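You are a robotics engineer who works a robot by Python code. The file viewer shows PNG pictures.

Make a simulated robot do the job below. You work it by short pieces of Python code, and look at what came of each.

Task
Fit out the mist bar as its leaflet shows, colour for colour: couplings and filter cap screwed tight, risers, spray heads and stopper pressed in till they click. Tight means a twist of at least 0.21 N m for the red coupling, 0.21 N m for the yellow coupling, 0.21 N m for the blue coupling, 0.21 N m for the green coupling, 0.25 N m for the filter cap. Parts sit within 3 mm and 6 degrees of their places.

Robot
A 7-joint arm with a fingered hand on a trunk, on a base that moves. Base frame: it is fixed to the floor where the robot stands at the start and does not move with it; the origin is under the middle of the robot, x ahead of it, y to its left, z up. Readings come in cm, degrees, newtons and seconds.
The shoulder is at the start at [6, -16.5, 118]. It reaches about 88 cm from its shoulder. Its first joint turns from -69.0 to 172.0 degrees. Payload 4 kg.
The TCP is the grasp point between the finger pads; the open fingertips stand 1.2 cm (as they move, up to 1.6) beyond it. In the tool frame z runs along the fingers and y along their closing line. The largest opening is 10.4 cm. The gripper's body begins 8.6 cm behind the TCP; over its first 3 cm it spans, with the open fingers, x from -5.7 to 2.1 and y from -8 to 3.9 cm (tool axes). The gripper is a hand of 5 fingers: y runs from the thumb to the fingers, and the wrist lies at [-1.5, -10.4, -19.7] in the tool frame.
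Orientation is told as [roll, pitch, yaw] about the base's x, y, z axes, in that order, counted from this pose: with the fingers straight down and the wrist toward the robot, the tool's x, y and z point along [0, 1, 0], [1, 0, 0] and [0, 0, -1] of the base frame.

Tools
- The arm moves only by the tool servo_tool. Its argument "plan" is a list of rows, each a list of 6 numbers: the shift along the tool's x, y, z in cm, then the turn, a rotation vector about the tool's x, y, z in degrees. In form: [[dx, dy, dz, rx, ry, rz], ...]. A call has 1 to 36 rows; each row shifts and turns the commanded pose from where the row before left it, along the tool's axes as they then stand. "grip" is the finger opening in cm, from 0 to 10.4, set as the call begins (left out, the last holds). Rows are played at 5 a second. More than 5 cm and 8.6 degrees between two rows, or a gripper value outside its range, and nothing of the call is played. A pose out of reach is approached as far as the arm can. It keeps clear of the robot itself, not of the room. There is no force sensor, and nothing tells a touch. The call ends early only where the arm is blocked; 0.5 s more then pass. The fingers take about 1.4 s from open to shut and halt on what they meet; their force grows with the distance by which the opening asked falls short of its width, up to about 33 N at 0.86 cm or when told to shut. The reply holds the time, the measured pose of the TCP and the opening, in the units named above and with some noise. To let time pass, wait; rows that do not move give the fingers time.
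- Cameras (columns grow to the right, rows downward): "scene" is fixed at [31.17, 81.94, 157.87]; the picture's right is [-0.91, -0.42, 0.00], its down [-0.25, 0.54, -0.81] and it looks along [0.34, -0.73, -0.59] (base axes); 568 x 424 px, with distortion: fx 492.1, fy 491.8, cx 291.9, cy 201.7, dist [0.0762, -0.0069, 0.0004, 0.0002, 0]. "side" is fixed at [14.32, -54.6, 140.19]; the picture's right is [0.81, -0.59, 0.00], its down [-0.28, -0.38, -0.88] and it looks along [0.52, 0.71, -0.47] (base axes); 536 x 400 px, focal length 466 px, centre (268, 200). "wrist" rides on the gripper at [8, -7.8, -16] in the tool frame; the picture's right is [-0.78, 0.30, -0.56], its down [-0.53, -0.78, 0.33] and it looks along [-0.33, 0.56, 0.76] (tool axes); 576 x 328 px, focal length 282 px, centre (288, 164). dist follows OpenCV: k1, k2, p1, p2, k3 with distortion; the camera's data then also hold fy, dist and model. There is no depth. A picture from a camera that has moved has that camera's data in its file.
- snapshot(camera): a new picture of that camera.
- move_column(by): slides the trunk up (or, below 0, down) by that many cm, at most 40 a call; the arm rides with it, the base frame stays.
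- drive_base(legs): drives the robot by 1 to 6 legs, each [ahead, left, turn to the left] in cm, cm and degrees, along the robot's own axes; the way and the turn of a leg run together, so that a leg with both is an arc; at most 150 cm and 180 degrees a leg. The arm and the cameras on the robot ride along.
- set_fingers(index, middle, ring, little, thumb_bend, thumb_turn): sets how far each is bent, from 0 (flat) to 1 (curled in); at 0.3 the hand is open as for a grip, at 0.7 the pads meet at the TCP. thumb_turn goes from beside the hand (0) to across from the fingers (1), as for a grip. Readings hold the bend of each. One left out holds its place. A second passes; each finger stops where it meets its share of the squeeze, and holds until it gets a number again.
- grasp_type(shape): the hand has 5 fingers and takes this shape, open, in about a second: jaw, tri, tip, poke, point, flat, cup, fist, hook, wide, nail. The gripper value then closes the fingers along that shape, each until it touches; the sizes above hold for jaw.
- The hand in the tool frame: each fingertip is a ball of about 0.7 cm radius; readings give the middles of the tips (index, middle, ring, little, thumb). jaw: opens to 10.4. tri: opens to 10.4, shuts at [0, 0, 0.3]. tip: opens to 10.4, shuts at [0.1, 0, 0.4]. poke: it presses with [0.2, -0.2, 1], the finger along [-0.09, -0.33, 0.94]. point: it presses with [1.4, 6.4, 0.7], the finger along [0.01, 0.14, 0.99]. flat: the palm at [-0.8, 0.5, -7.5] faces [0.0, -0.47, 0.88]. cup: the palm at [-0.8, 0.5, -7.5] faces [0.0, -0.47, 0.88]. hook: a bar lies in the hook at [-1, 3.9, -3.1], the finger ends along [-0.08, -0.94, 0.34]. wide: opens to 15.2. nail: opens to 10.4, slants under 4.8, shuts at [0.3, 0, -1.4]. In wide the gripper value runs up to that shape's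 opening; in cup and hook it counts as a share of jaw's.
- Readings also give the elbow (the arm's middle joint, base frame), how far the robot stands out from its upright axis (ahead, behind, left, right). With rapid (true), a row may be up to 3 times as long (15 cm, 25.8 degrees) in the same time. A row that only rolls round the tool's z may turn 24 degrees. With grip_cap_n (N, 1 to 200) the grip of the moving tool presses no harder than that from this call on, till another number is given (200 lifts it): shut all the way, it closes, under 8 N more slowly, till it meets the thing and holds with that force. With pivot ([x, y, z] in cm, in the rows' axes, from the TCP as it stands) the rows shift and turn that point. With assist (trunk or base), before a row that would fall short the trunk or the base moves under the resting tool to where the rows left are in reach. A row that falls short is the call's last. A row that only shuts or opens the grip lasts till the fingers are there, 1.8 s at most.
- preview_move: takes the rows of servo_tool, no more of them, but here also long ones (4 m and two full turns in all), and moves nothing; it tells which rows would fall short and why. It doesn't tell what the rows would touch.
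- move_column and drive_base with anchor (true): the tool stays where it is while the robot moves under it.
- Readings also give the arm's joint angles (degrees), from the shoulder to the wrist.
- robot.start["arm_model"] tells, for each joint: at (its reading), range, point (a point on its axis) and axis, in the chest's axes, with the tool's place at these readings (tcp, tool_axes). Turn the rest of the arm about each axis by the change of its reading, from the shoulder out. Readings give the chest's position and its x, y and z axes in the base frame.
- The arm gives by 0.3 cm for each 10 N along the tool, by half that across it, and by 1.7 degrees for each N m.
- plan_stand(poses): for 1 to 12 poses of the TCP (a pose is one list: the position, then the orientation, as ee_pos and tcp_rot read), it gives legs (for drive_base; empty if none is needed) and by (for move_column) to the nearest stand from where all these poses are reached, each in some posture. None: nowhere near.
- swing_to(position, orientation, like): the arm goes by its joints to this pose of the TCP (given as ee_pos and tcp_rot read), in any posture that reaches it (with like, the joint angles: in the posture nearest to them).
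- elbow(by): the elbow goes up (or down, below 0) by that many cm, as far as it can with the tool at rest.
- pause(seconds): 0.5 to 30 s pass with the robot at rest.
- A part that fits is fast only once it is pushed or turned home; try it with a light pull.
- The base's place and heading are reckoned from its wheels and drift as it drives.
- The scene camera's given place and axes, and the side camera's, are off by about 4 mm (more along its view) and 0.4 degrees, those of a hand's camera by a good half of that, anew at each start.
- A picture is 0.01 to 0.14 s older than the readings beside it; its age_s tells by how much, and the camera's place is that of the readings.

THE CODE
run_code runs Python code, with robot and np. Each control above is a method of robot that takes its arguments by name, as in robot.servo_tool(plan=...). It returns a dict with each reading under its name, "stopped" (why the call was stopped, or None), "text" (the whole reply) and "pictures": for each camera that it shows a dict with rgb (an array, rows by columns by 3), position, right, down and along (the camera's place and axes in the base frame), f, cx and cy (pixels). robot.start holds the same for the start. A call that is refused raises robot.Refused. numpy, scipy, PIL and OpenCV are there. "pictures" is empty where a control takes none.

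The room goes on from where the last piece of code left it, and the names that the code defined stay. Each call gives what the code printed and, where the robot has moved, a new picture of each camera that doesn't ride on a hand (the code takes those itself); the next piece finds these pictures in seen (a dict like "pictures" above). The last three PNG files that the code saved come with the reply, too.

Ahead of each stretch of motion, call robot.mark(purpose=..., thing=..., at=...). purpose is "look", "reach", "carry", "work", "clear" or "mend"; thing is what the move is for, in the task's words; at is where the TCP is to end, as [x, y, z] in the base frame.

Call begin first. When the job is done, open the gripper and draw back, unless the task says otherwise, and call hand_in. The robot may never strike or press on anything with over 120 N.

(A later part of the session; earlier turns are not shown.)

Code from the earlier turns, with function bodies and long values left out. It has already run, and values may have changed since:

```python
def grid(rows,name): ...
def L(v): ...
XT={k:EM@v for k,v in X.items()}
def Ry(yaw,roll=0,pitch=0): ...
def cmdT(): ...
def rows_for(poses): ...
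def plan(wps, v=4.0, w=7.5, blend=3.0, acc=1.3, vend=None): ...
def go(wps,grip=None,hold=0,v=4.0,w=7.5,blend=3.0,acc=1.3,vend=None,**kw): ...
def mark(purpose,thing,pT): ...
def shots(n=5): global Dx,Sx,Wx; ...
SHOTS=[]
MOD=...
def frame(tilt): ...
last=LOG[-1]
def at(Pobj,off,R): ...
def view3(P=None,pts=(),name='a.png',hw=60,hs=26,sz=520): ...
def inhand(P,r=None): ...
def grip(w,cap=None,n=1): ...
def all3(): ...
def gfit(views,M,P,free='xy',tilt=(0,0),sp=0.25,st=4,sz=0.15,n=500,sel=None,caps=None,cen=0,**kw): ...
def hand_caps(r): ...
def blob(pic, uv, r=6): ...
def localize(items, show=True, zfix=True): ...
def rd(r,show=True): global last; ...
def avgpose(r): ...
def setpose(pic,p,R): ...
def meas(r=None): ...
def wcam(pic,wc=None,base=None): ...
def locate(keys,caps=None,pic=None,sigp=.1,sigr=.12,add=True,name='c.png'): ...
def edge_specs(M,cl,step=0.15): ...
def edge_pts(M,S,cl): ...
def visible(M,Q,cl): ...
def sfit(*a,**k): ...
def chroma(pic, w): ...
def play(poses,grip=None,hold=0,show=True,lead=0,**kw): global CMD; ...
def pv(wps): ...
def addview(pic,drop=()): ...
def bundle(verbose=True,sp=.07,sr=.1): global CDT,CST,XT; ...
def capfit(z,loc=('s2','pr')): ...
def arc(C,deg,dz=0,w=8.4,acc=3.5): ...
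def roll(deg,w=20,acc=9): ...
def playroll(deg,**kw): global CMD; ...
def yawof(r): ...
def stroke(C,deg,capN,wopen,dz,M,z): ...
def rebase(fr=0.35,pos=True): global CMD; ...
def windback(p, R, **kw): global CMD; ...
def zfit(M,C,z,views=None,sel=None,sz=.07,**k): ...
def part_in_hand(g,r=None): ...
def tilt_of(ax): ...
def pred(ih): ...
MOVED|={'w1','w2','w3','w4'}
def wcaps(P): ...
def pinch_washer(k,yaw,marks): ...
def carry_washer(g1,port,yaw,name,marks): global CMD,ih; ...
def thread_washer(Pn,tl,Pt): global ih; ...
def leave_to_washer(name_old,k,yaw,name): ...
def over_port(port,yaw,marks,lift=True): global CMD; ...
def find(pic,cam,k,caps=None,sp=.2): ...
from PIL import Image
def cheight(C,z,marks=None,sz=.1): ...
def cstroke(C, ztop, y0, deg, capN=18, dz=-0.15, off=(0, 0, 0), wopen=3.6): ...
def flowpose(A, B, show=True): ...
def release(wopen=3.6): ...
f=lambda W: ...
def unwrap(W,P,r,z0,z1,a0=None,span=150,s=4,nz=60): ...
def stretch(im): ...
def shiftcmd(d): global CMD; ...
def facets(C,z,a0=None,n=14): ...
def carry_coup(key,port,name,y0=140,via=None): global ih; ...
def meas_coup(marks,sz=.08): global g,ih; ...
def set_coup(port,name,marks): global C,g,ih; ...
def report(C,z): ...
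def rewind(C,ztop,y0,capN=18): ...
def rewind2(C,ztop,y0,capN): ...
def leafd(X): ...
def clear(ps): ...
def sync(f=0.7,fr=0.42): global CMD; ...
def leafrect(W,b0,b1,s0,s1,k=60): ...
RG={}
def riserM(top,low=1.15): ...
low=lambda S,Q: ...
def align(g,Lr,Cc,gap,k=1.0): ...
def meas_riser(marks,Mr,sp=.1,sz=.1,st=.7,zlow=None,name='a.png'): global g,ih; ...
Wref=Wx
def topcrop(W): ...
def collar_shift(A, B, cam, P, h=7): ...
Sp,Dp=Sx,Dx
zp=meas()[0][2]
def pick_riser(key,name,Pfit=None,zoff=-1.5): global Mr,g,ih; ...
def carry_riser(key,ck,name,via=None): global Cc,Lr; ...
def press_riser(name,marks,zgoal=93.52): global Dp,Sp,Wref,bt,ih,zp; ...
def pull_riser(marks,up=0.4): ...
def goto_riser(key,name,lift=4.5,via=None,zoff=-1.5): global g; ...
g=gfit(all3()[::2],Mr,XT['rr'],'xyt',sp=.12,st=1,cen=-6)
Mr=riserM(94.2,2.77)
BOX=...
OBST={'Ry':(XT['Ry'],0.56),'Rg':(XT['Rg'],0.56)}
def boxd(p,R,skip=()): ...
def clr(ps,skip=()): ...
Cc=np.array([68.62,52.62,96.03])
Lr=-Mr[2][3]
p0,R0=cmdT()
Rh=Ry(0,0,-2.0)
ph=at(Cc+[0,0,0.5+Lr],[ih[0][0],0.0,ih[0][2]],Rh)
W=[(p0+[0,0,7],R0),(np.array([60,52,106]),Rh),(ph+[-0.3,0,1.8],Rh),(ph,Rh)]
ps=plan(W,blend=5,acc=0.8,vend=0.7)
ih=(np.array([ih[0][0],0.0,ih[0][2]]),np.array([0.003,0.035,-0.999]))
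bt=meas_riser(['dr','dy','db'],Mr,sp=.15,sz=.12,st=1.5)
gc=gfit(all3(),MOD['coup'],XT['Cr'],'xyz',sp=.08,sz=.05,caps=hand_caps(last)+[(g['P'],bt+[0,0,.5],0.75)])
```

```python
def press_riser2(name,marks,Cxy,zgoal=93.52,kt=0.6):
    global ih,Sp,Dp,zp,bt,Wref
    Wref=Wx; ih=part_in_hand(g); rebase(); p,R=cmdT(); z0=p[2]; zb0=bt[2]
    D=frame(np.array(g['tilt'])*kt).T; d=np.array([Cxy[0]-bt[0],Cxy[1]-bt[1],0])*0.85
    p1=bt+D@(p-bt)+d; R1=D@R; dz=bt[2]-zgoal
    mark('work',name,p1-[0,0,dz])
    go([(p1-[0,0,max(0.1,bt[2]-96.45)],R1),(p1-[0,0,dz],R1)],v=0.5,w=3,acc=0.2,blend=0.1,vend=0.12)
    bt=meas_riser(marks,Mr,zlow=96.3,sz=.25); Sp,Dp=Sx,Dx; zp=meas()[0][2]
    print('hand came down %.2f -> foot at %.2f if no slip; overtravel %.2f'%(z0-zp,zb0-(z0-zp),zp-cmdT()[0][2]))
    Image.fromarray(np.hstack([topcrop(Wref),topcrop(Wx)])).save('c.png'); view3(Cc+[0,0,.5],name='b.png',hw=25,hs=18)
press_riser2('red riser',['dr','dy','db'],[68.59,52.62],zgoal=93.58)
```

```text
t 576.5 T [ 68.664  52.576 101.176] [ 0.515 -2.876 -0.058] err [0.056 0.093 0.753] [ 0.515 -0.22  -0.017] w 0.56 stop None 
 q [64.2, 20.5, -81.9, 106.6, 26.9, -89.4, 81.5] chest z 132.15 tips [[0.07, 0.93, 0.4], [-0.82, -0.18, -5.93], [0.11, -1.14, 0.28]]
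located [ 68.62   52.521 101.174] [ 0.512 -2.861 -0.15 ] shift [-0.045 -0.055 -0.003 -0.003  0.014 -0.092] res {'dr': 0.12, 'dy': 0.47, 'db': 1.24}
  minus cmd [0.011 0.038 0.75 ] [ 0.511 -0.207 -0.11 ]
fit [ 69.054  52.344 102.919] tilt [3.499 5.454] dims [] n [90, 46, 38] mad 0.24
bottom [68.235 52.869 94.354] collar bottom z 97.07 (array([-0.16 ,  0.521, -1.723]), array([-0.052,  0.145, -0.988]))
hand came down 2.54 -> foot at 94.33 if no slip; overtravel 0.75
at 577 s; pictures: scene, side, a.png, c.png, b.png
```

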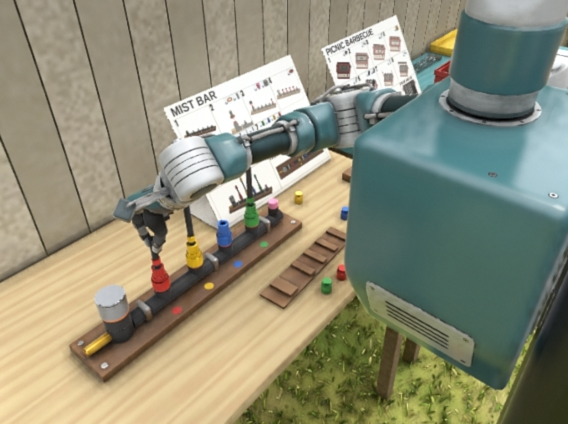

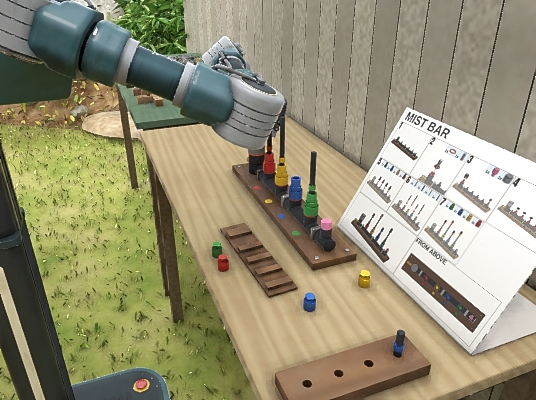

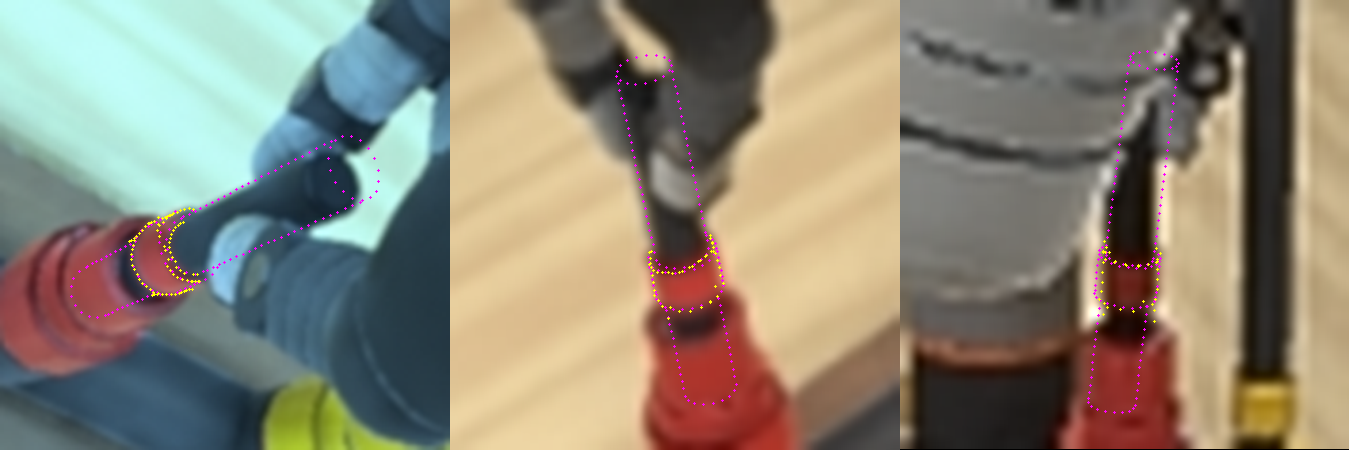

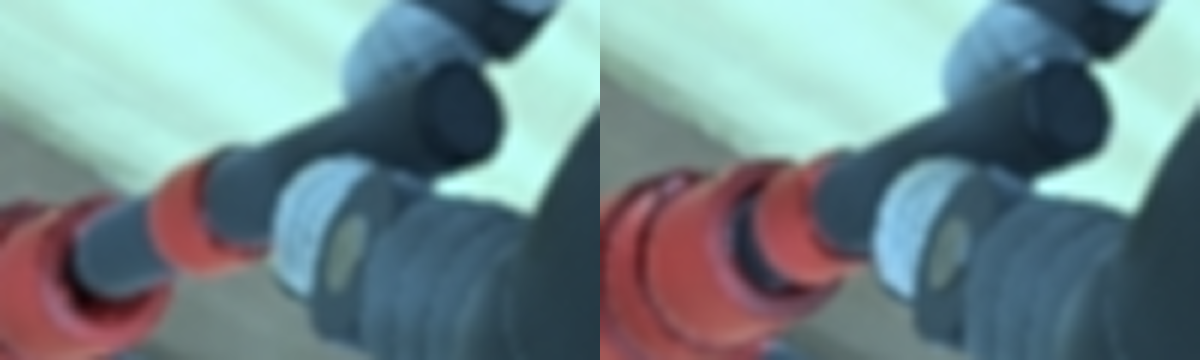

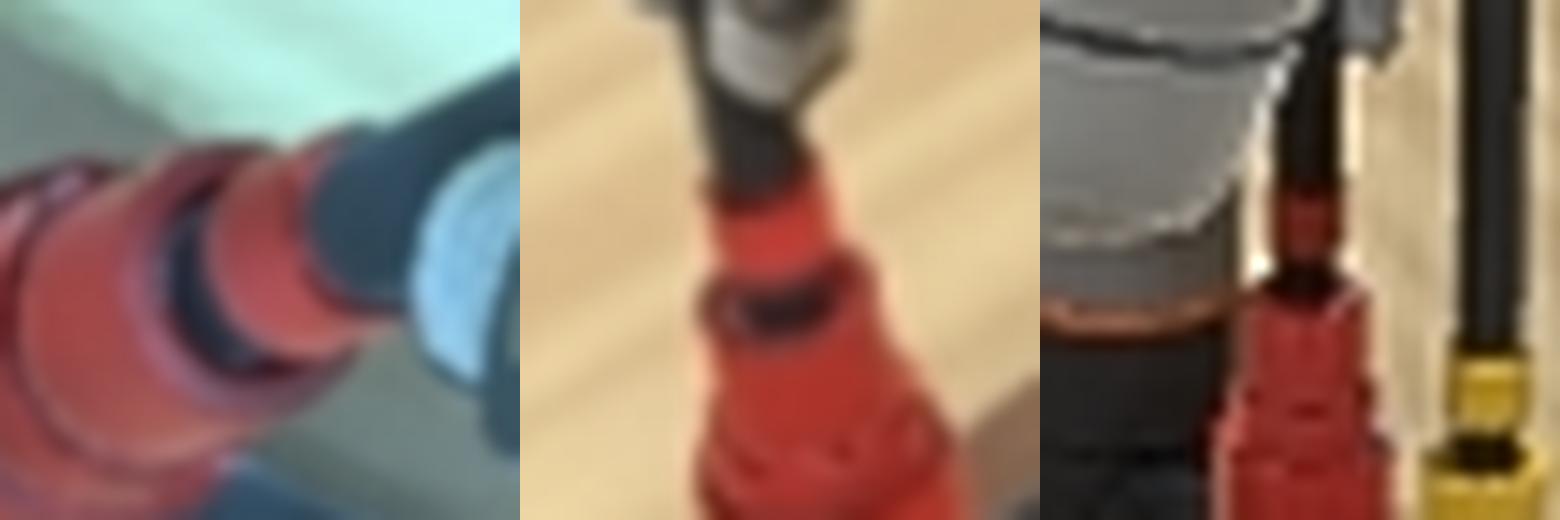

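```python
pull_riser(['dr','dy'],0.45)
```

```text
t 577.8 T [ 68.543  52.52  101.239] [-0.085 -2.647 -0.073] err [-0.066  0.037 -0.385] [-0.084  0.008 -0.061] w 0.57 stop None 
 q [65.2, 20.6, -82.6, 107.3, 27.7, -90.2, 82.0] chest z 132.02 tips [[0.12, 1.04, 0.41], [-0.82, -0.18, -5.93], [0.11, -1.14, 0.28]]
located [ 68.613  52.493 101.252] [-0.1   -2.667 -0.032] shift [ 0.07  -0.027  0.014 -0.014 -0.02   0.04 ] res {'dr': 0.14, 'dy': 0.21}
  minus cmd [ 0.004  0.01  -0.371] [-0.099 -0.011 -0.021]
collar rose (np.float64(6.661338147750939e-16), np.float32(0.007410534)) (np.float64(-0.0799999999999994), np.float32(0.059359018)) hand rose 0.08 of 0.45
at 578 s; pictures: scene, side, b.png
```

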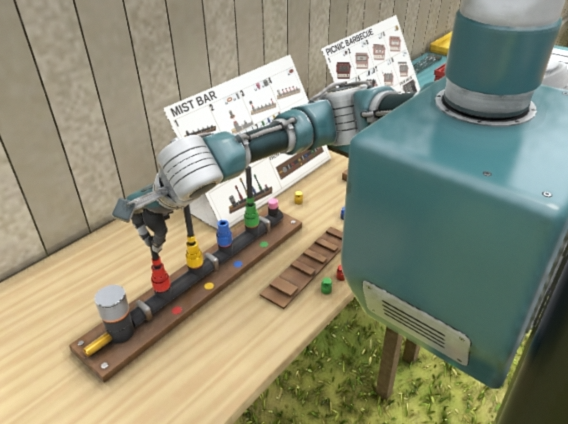

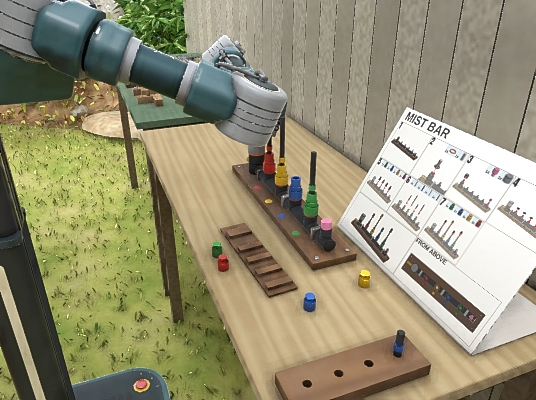

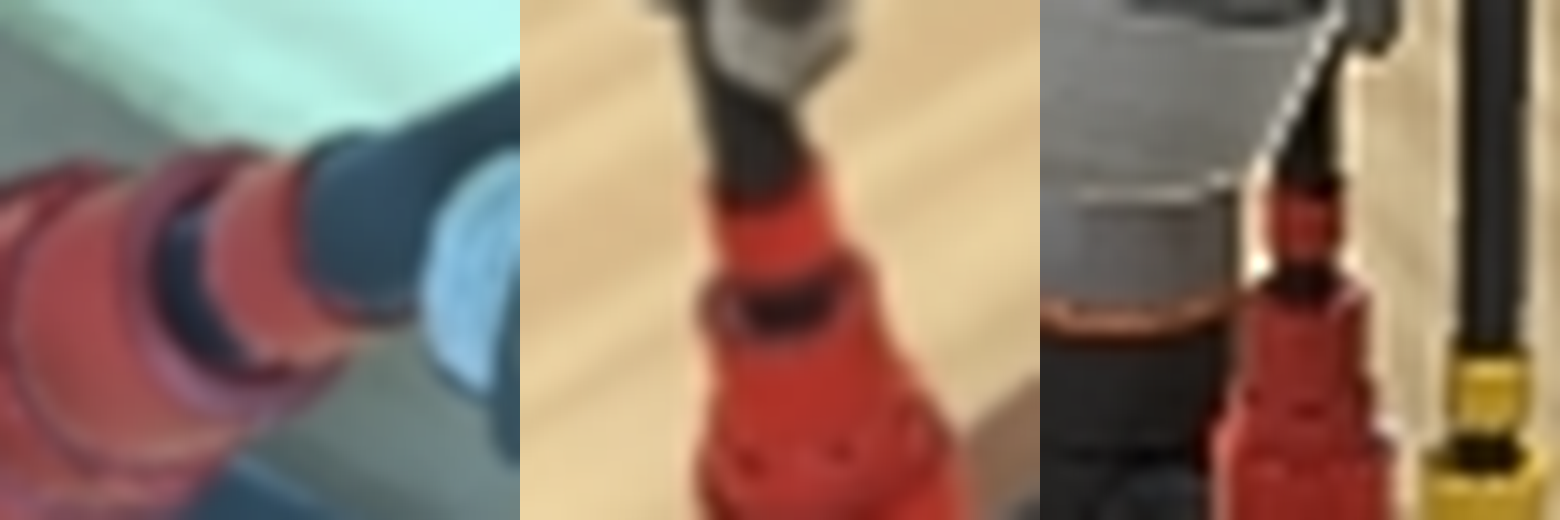

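```python
XT['Rr']=np.array([68.61,52.62,102.85]); OBST['Rr']=(XT['Rr'],0.56)
p0,R0=cmdT(); pg_=at(XT['rb'],[0.03,0.0,-1.25],Ry(0))
W=[(p0+[0,0,5],R0),(np.array([60,52,107]),Ry(0)),(np.array([60.5,20,103]),Ry(0)),(pg_+[0,0.5,8],Ry(0)),(pg_,Ry(0))]
ps=plan(W,blend=5,vend=0.6); print(len(ps),clr(ps,('Rr',)),clr(ps)[:8],min(clear(ps)))
assert min(clr(ps,('Rr',)))>1.2
mark('reach','blue riser',pg_)
play(ps,grip=2.8,lead=1)
shots(6)
g=gfit(all3()[:1],riserM(91.7),XT['rb'],'xy',sp=.15); print('in hand',inhand(g['P']))
g=gfit(all3()[::2],riserM(91.7),XT['rb'],'xy',sp=.15); print('in hand',inhand(g['P']))
grid([g['ims']],'a.png'); view3(name='b.png',hs=30)
```

```text
26 [1.5, 1.5, 2.0, 2.1, 3.1, 3.6, 3.1, 3.7, 4.3, 3.7, 3.0, 3.1, 5.6, 8.9, 12.4, 16.1, 17.9, 20.0, 22.6, 25.5, 27.1, 27.6, 27.6, 27.7, 27.8, 27.8] [-0.6, 0.1, 2.0, 2.1, 3.1, 3.6, 3.1, 3.7] 10.0
t 585.1 T [64.948 -8.928 90.49 ] [-0.019  0.046  0.121] err [ 0.098 -0.078  0.04 ] [-0.019  0.046  0.121] w 3.04 stop None 
 q [51.1, 80.9, -83.2, 73.1, 108.6, -21.9, -21.4] chest z 131.75 tips [[0.01, 2.09, 0.34], [-0.91, -0.38, -4.77], [0.0, -2.26, 0.27]]
fit [64.899 -8.845 91.7  ] tilt [0. 0.] dims [] n [180] mad 0.37
in hand [ 0.082 -0.049 -1.21 ]
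fit [64.891 -8.831 91.7  ] tilt [0. 0.] dims [] n [174, 105] mad 0.33
in hand [ 0.096 -0.057 -1.21 ]
at 585 s; pictures: scene, side, a.png, b.png
```

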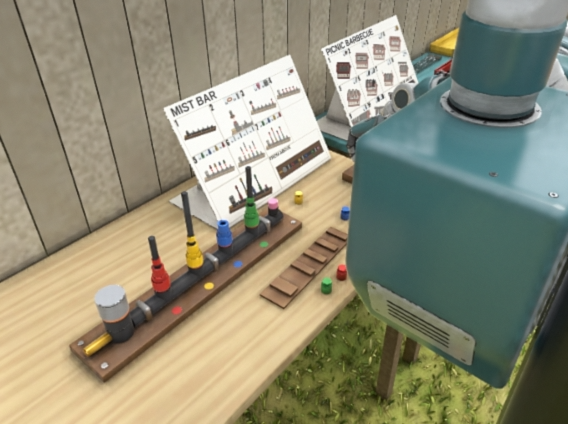

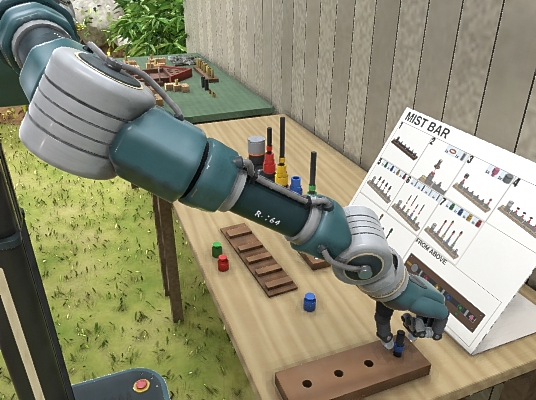

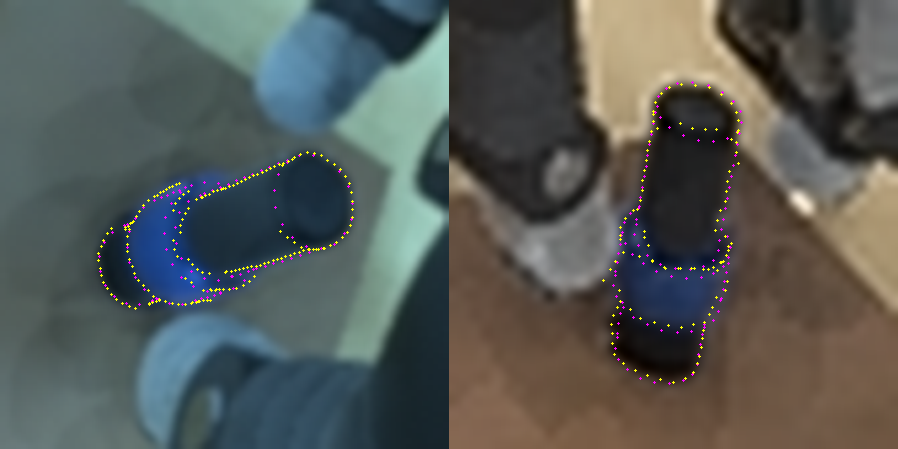

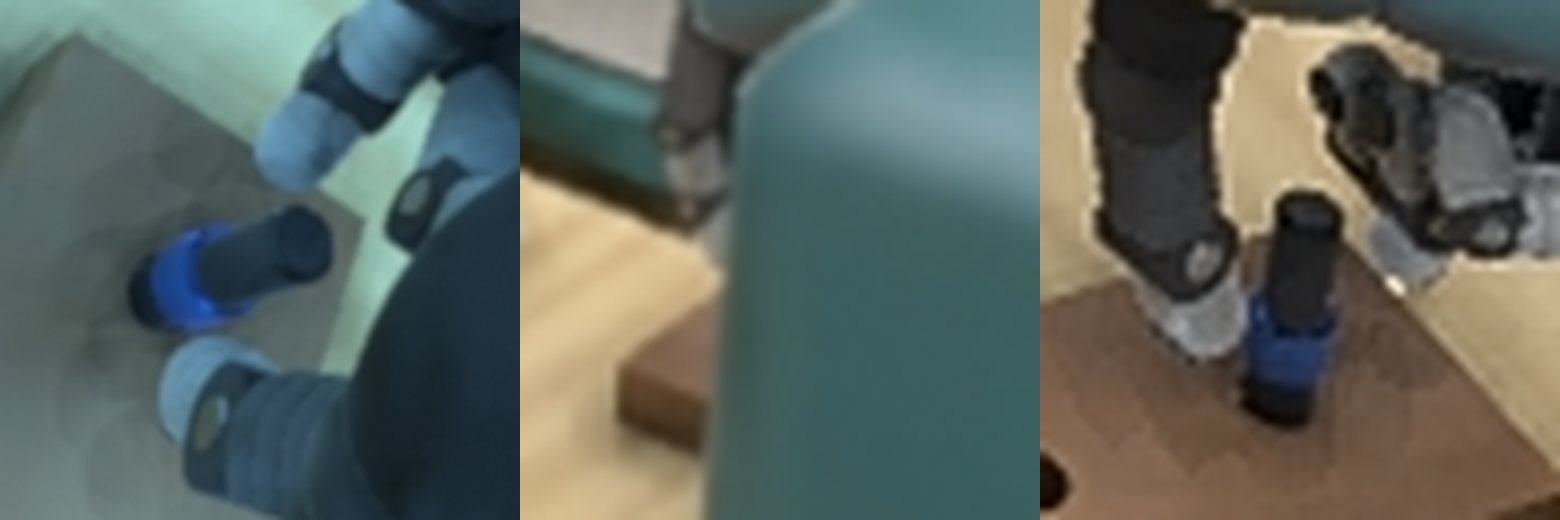

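```python
grip(0,22); print(last['bend'])
shots(5); Mr=riserM(91.7)
g=gfit(all3()[::2],Mr,XT['rb'],'xyt',sp=.12,st=1,cen=-3.5); ih=part_in_hand(g); print(ih); MOVED.add('rb'); grid([g['ims']],'c.png'); Mr=riserM(91.7,2.77)
Cc=np.array([68.63,36.62,96.03]); Lr=-Mr[2][3]; p0,R0=cmdT(); Rh=Ry(0,0,-2.3)
ph=at(Cc+[0,0,0.5+Lr],[ih[0][0],0.0,ih[0][2]],Rh)
W=[(p0+[0,0,7],R0),(np.array([59.5,36.6,103.5]),Rh),(ph+[-0.3,0,1.8],Rh),(ph,Rh)]
ps=plan(W,blend=5,acc=0.8,vend=0.7); print(len(ps),clr(ps),boxd(ph-[0,0,2.4],Rh))
assert min(clr(ps))>1.2 and 0.4<last['width']<1.3 and 'every row' in robot.preview_move(plan=rows_for(ps)[0])['text']
mark('carry','blue riser',ph-[0,0,2.3])
play(ps)
ih=(np.array([ih[0][0],0.0,ih[0][2]]),np.array([0.003,0.04,-0.999]))
shots(8); locate(['dr','dy','db'],name=None); P0,t0=pred(ih)
g=gfit(all3(),Mr,P0,'xyzt',tilt=t0,sp=.15,sz=.1,st=1.5,cen=-2,zsig=.1); bt=g['P']+frame(g['tilt'])@[0,0,-Lr]; print('bottom',bt,part_in_hand(g))
gc=gfit(all3(),MOD['coup'],XT['Cb'],'xyz',sp=.08,sz=.05,caps=hand_caps(last)+[(g['P'],bt+[0,0,.5],0.75)])
grid([g['ims'],gc['ims']],'a.png')
Image.fromarray(np.uint8(Wx['rgb'])).resize((1152,656),Image.LANCZOS).save('w.png')
```

```text
t 587.0 T [65.026 -8.811 90.54 ] [0.006 0.059 0.074] err [0.176 0.039 0.09 ] [0.006 0.059 0.074] w 0.87 stop None 
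 q [51.2, 80.8, -83.2, 73.2, 108.3, -22.0, -21.2] chest z 131.75 tips [[0.11, 1.03, 0.27], [-0.83, -0.33, -5.06], [-0.02, -0.98, 0.17]]
[0.68, 0.96, 0.98, 0.99, 0.67, 1.0]
fit [65.285 -8.623 91.694] tilt [-1.116  4.796] dims [] n [129, 75] mad 0.32
(array([ 0.188,  0.258, -1.154]), array([ 0.019,  0.083, -0.996]))
21 [27.8, 27.8, 27.9, 27.4, 25.1, 22.0, 19.1, 16.7, 15.0, 11.4, 7.6, 4.2, 2.6, 3.1, 3.6, 2.8, 1.8, 1.7, 1.5, 1.5, 1.5] 1.4516576521777256
t 592.2 T [ 68.722  36.572 101.523] [ 0.221 -2.318  0.216] err [0.046 0.141 0.026] [ 0.221 -0.018  0.225] w 0.87 stop None 
 q [62.0, 47.3, -77.5, 118.6, 32.3, -77.5, 72.2] chest z 131.97 tips [[0.0, 1.07, 0.27], [-0.75, -0.16, -5.93], [0.09, -0.99, 0.19]]
located [ 68.649  36.541 101.492] [ 0.196 -2.299  0.273] shift [-0.073 -0.031 -0.031 -0.025  0.019  0.056] res {'dr': 0.13, 'dy': 0.01, 'db': 0.06}
  minus cmd [-0.027  0.11  -0.005] [0.196 0.002 0.281]
fit [ 68.739  36.868 102.803] tilt [-1.862  1.017] dims [] n [152, 73, 70] mad 0.20
bottom [68.63  36.669 96.687] (array([ 0.331,  0.144, -1.306]), array([ 0.036,  0.058, -0.998]))
fit [68.612 36.615 96.096] tilt [0. 0.] dims [] n [360, 158, 154] mad 0.29
at 592 s; pictures: scene, side, c.png, a.png, w.png
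```

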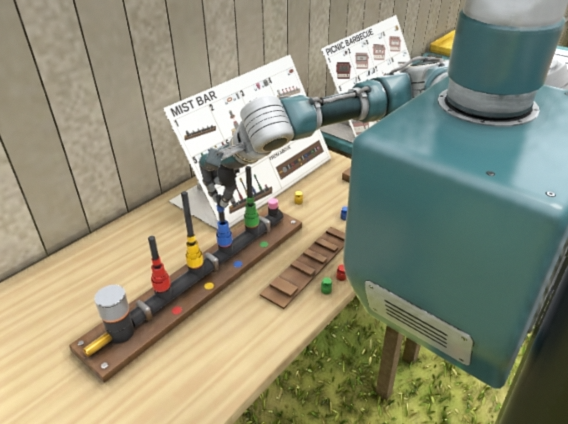

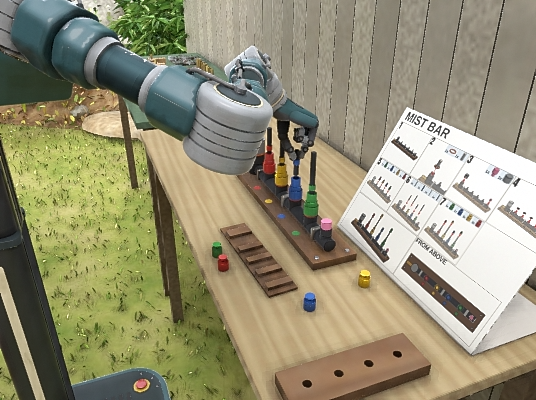

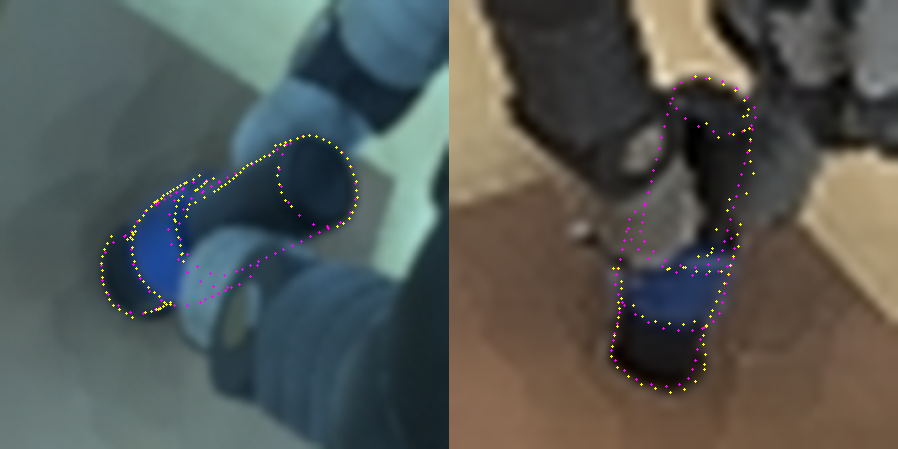

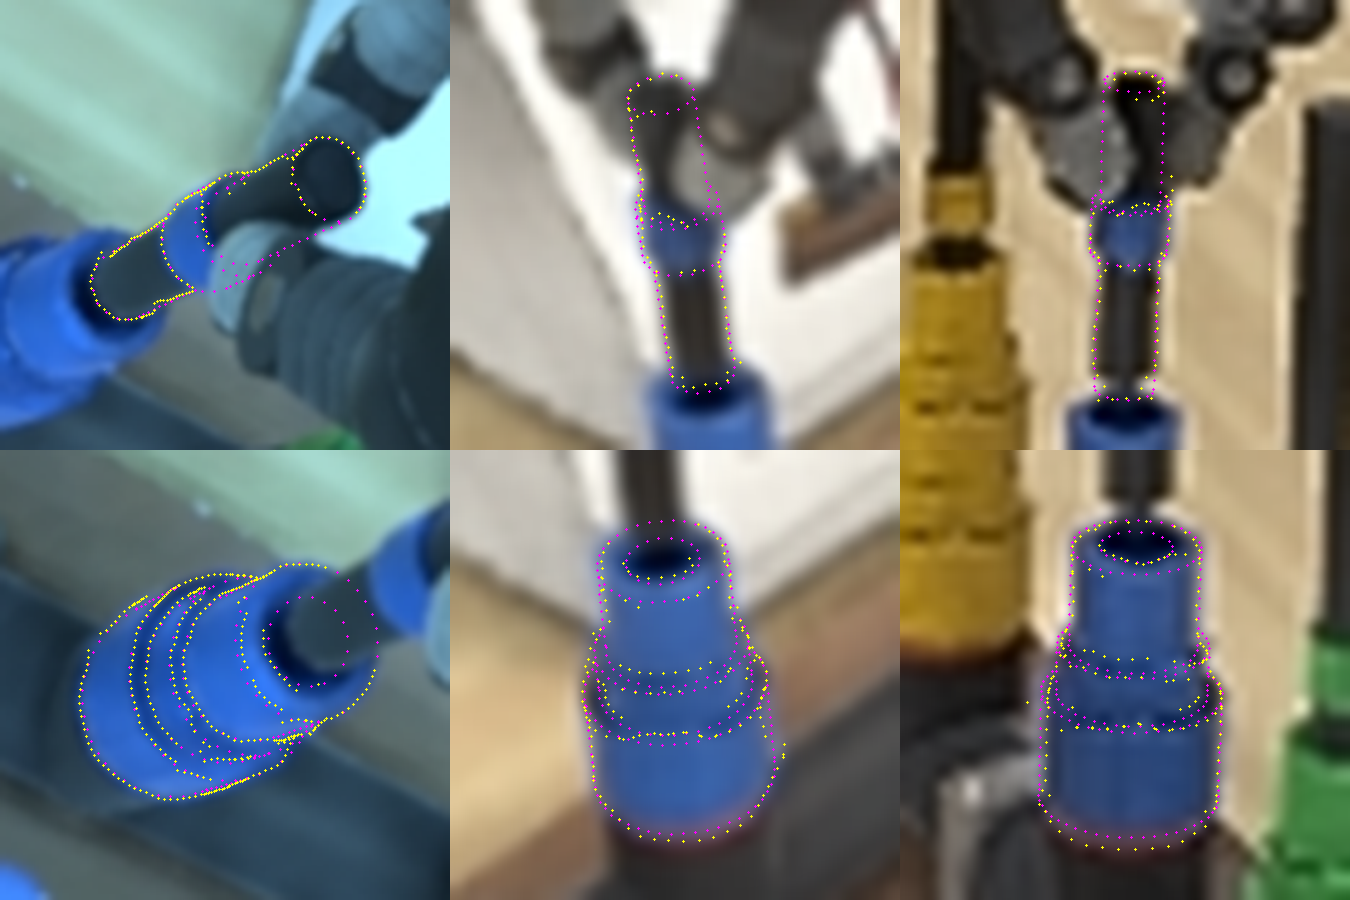

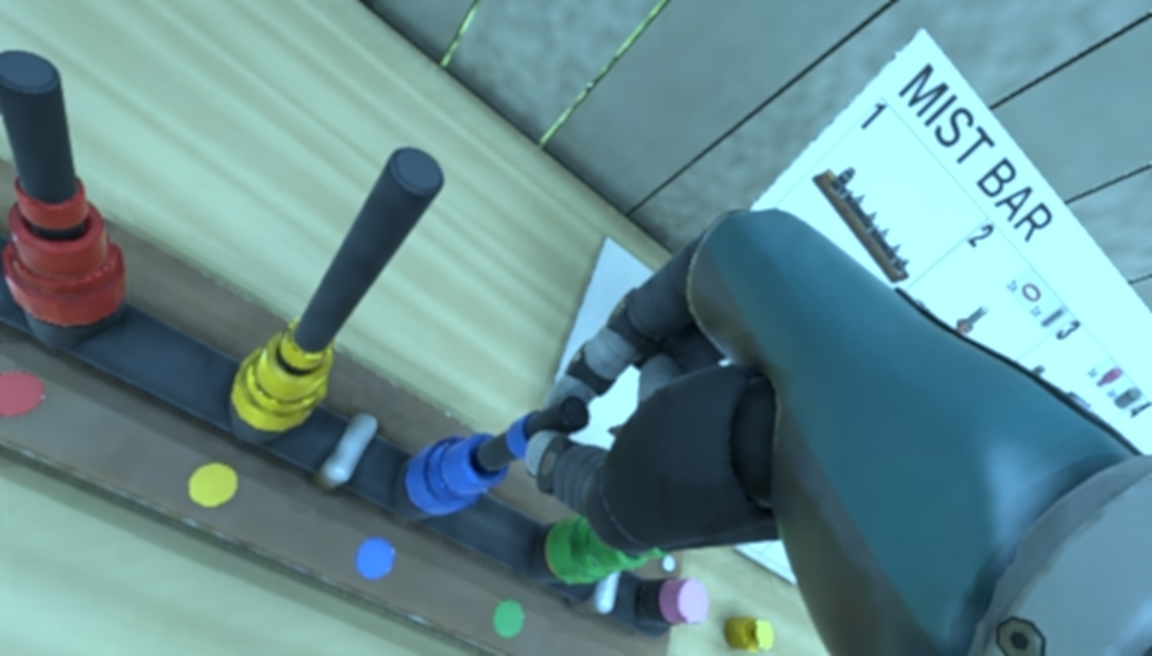

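```python
def meas_riser(marks,Mr,sp=.1,sz=.1,st=.7,zlow=None,name='a.png'):
    global g,ih
    shots(6); locate(marks,name=None); P0,t0=pred(ih); Lr=-Mr[2][3]
    sel=lambda S,Q:((P0[2]+Q[:,2])>(zlow or 0))
    g=gfit(all3(),Mr,P0,'xyzt',tilt=t0,sp=sp,sz=sz,st=st,cen=-2,n=500,sel=sel,zsig=.3)
    bt=g['P']+frame(g['tilt'])@[0,0,-Lr]; print('bottom',bt,'collar bottom z %.2f'%(g['P'][2]+Mr[1][3]),part_in_hand(g)); grid([g['ims']],name); return bt
press_riser2('blue riser',['dy','db'],[68.62,36.62],zgoal=93.52,kt=0.7)
```

```text
t 594.4 T [68.72  36.311 98.939] [ 1.204 -3.525 -0.094] err [ 0.139 -0.079  0.619] [-0.168 -0.512 -0.138] w 0.94 stop None 
 q [58.3, 47.5, -78.2, 116.9, 27.5, -73.6, 73.8] chest z 132.15 tips [[0.2, 1.03, 0.27], [-0.75, -0.16, -5.93], [0.11, -0.96, 0.15]]
located [68.642 36.306 98.916] [ 1.2   -3.509 -0.077] shift [-0.078 -0.006 -0.023 -0.005  0.016  0.016] res {'dy': 0.09, 'db': 0.04}
  minus cmd [ 0.061 -0.084  0.596] [-0.173 -0.496 -0.122]
fit [ 68.708  36.689 100.328] tilt [-0.92   0.733] dims [] n [93, 44, 45] mad 0.21
bottom [68.63  36.591 94.209] collar bottom z 96.98 (array([ 0.413,  0.152, -1.397]), array([ 0.037,  0.074, -0.997]))
hand came down 2.58 -> foot at 94.11 if no slip; overtravel 0.60
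at 594 s; pictures: scene, side, a.png, c.png, b.png
```

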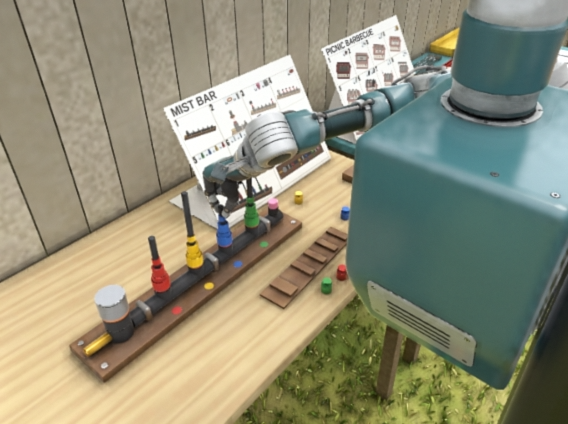

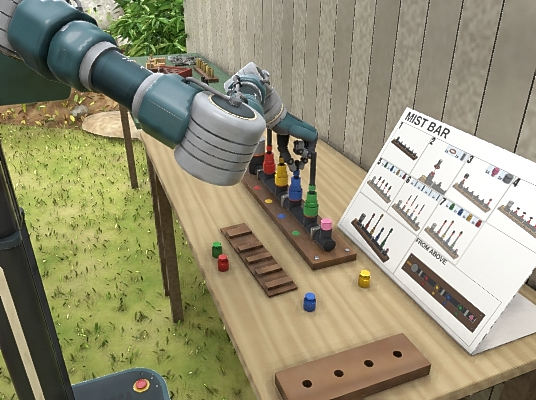

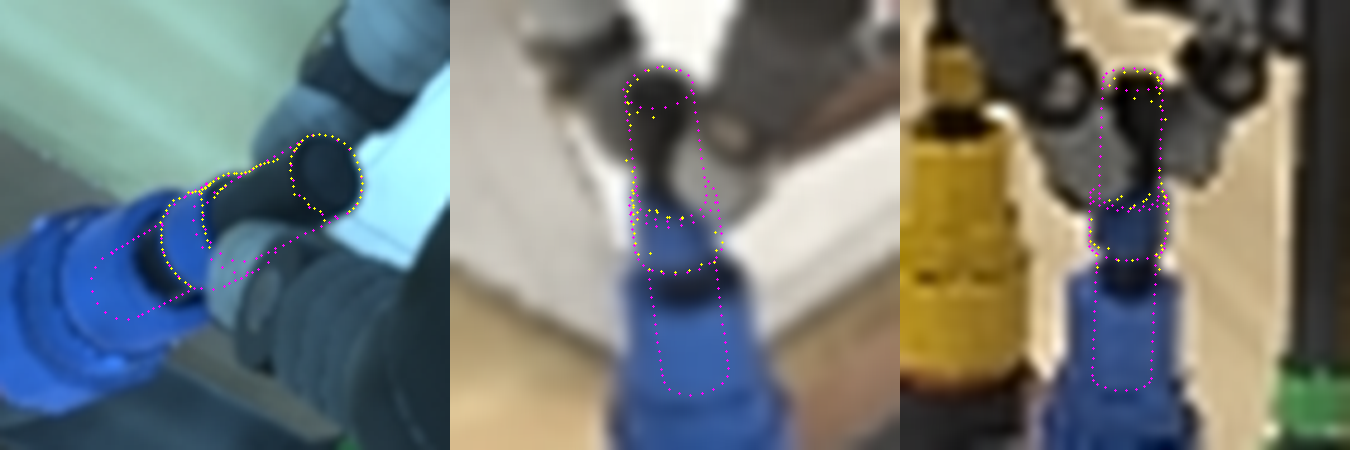

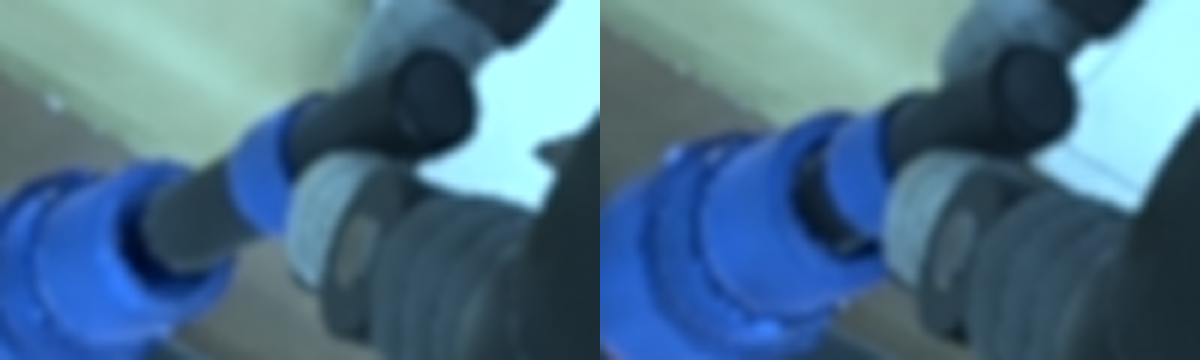

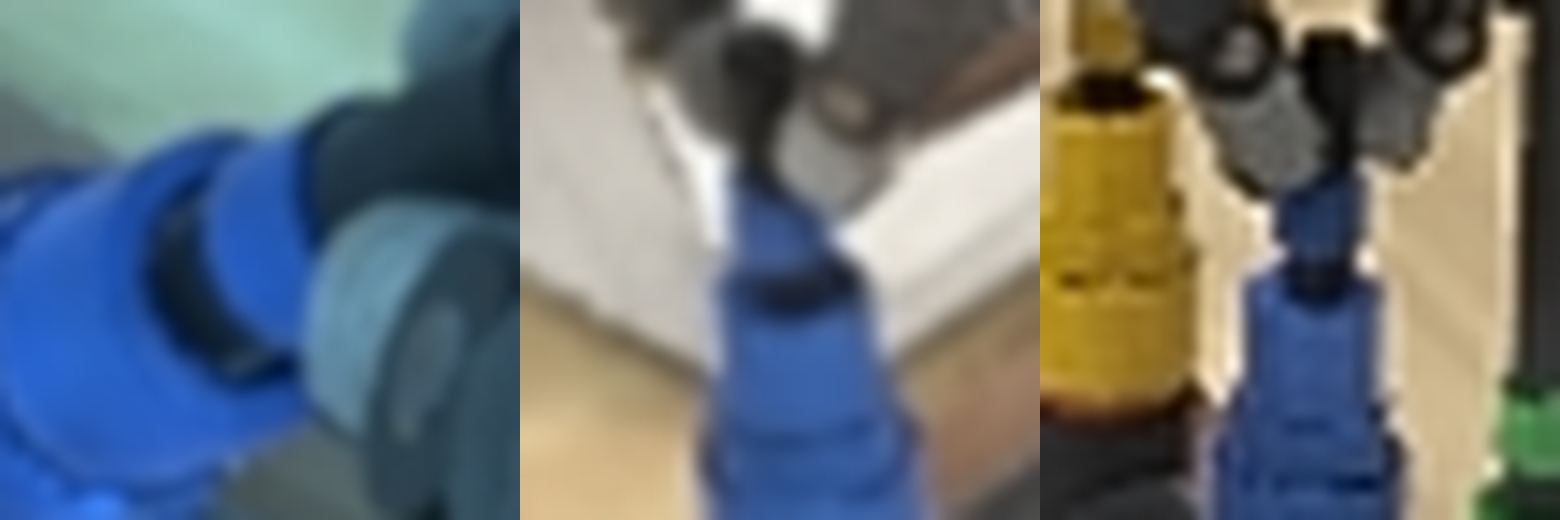

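```python
pull_riser(['dy','db'],0.42)
ims=[]
for k,top in (('Rr',94.2),('Ry',99.2),('Rg',96.7)):
    M_=riserM(top,0.9)
    gg=gfit(all3() if k!='Rg' else all3()[1:],M_,XT[k],'xyzt',sp=.08,sz=.08,st=.5,n=300,size=330,cen=-(top-87),sel=lambda S,Q:Q[:,2]>M_[2][2]-0.5); ims.append(gg['ims']); RG[k]=gg
grid(ims,'a.png')
```

```text
t 595.4 T [68.592 36.343 99.041] [ 1.073 -3.04   0.127] err [ 0.011 -0.047 -0.295] [-0.299 -0.028  0.076] w 0.91 stop None 
 q [58.5, 47.6, -78.0, 117.4, 28.3, -74.4, 73.5] chest z 131.99 tips [[0.2, 1.03, 0.27], [-0.75, -0.16, -5.93], [0.06, -1.0, 0.19]]
located [68.59  36.292 99.036] [ 1.062 -3.04   0.115] shift [-0.002 -0.051 -0.005 -0.011  0.    -0.013] res {'dy': 0.09, 'db': 0.09}
  minus cmd [ 0.009 -0.098 -0.299] [-0.31  -0.027  0.063]
collar rose (np.float64(0.08000000000000074), np.float32(0.10508711)) (np.float64(0.1600000000000008), np.float32(0.28448227)) hand rose 0.12 of 0.42
fit [ 68.599  52.632 102.93 ] tilt [ 0.318 -0.067] dims [] n [93, 103, 80] mad 0.15
fit [ 68.439  44.636 107.977] tilt [ 0.098 -1.042] dims [] n [301, 150, 49] mad 0.24
fit [ 68.592  28.604 105.405] tilt [ 0.353 -0.654] dims [] n [77, 115] mad 0.17
at 595 s; pictures: scene, side, b.png, a.png
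```

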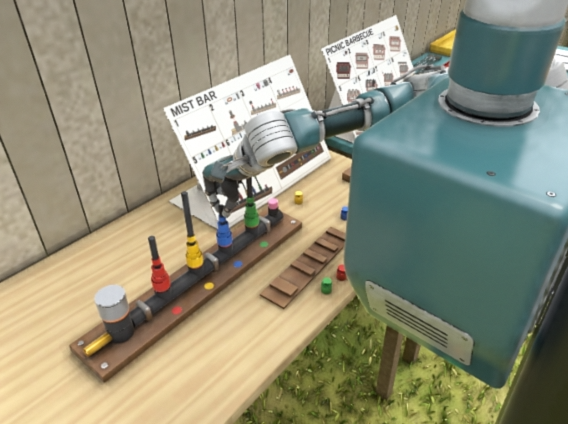

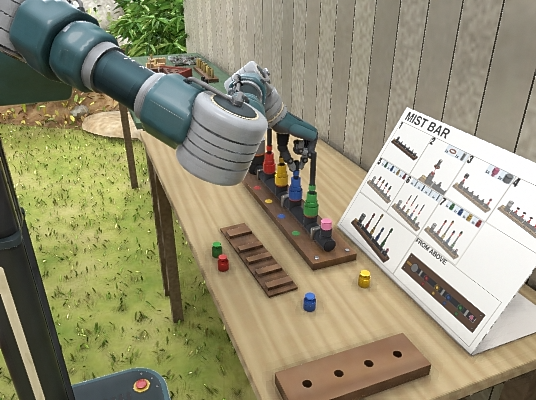

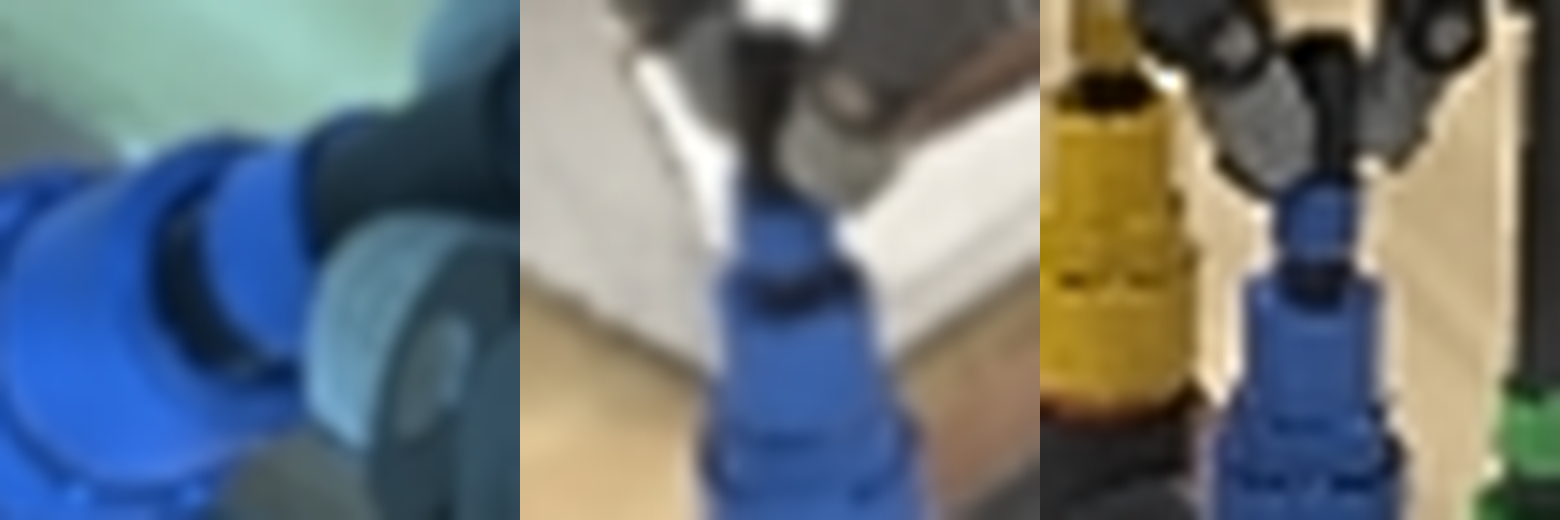

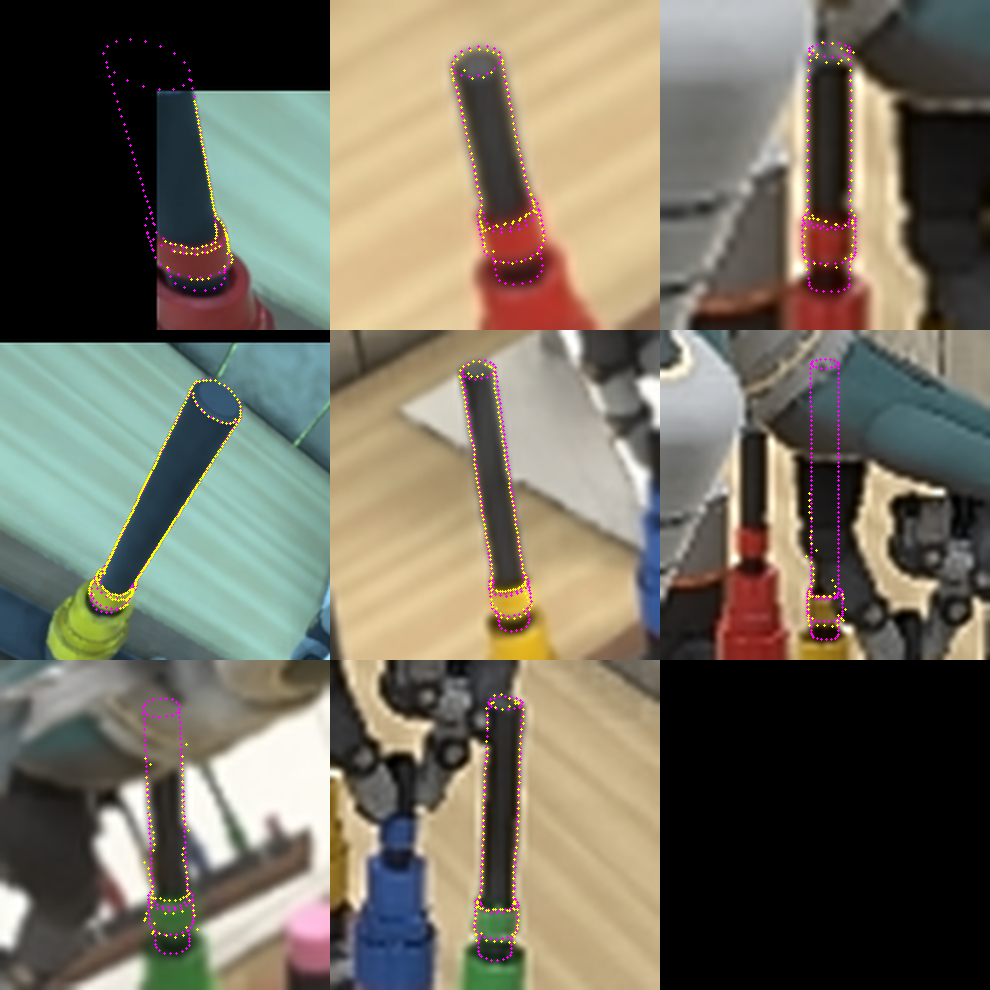

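```python
XT['Rr']=np.array([68.60,52.63,102.93]);XT['Ry']=np.array([68.5,44.63,107.95]);XT['Rg']=np.array([68.60,28.61,105.42]);XT['Rb']=np.array([68.64,36.63,100.41])
for k in ('Rr','Ry','Rg','Rb'): OBST[k]=(XT[k],0.56)
idx=[i for i,s in enumerate(SHOTS) if abs(s[2]['rd']['t']-295.9)<.05 or abs(s[2]['rd']['t']-446.0)<.05 or abs(s[2]['rd']['t']-206.8)<.05 or abs(s[2]['rd']['t']-452.9)<.05]
print([(i,SHOTS[i][2]['rd']['t']) for i in idx])
MH=[(0.9,0,0,-0.3),(0.5,0,-0.3,-0.75),(1.055,0,-0.75,-2.67)]
ims=[]
for t_,k in ((295.9,'hy'),(446.0,'hb'),(206.8,'hr'),(452.9,'hr'),(452.9,'hg')):
    i=[i for i in idx if abs(SHOTS[i][2]['rd']['t']-t_)<.05][0]; W_=SHOTS[i][2]
    gg=gfit([(W_,wcam(W_))],MH,XT[k],'xy',sp=.1,n=200,dims=[(0,0),(2,0),(0,3),(1,3),(2,3)],size=360,pad=.5); ims+=gg['ims']
grid([ims],'a.png')
for k in ('hr','hg'):
    for y in (0,20,35,50):
        print(k,y,end=' '); pv([(np.array([60,36,104]),Ry(0)),(XT[k]+[0,0,8],Ry(y)),(XT[k]-[0,0,1.2],Ry(y))])
```

```text
[(62, 206.8), (76, 295.9), (98, 446.0), (100, 452.9)]
fit [70.878  9.815 87.893] tilt [0. 0.] dims [ 0.913  1.071 -0.001 -0.489 -2.748] n [223] mad 0.25
fit [58.27   7.729 87.895] tilt [0. 0.] dims [ 0.901  1.052 -0.003 -0.677 -2.662] n [226] mad 0.17
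fit [47.513 24.5   87.888] tilt [0. 0.] dims [ 0.907  1.039 -0.035 -0.449 -2.722] n [153] mad 0.16
fit [47.545 24.46  87.888] tilt [0. 0.] dims [ 0.884  1.038 -0.007 -0.744 -2.703] n [163] mad 0.14
fit [47.725 29.442 87.892] tilt [0. 0.] dims [ 0.885  1.038 -0.006 -0.512 -2.703] n [174] mad 0.22
hr 0 4 would fall short: row 3 (row 3: joint 4 at its end (1 is at the shoulder); short by 8.4 cm and 0.0 degrees; another posture of the arm reaches the last pose; with assist the robot looks for a place from which the rows are in reach)

hr 20 4 every row is in reach

hr 35 4 every row is in reach

hr 50 4 every row is in reach

hg 0 4 would fall short: row 3 (row 3: joint 4 at its end (1 is at the shoulder); short by 7.2 cm and 0.0 degrees; another posture of the arm reaches the last pose; with assist the robot looks for a place from which the rows are in reach)

hg 20 4 would fall short: row 3 (row 3: joint 4 at its end (1 is at the shoulder); short by 5.1 cm and 6.0 degrees; another posture of the arm reaches the last pose; with assist the robot looks for a place from which the rows are in reach)

hg 35 4 every row is in reach

hg 50 4 every row is in reach
at 595 s; pictures: scene, side, a.png
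```

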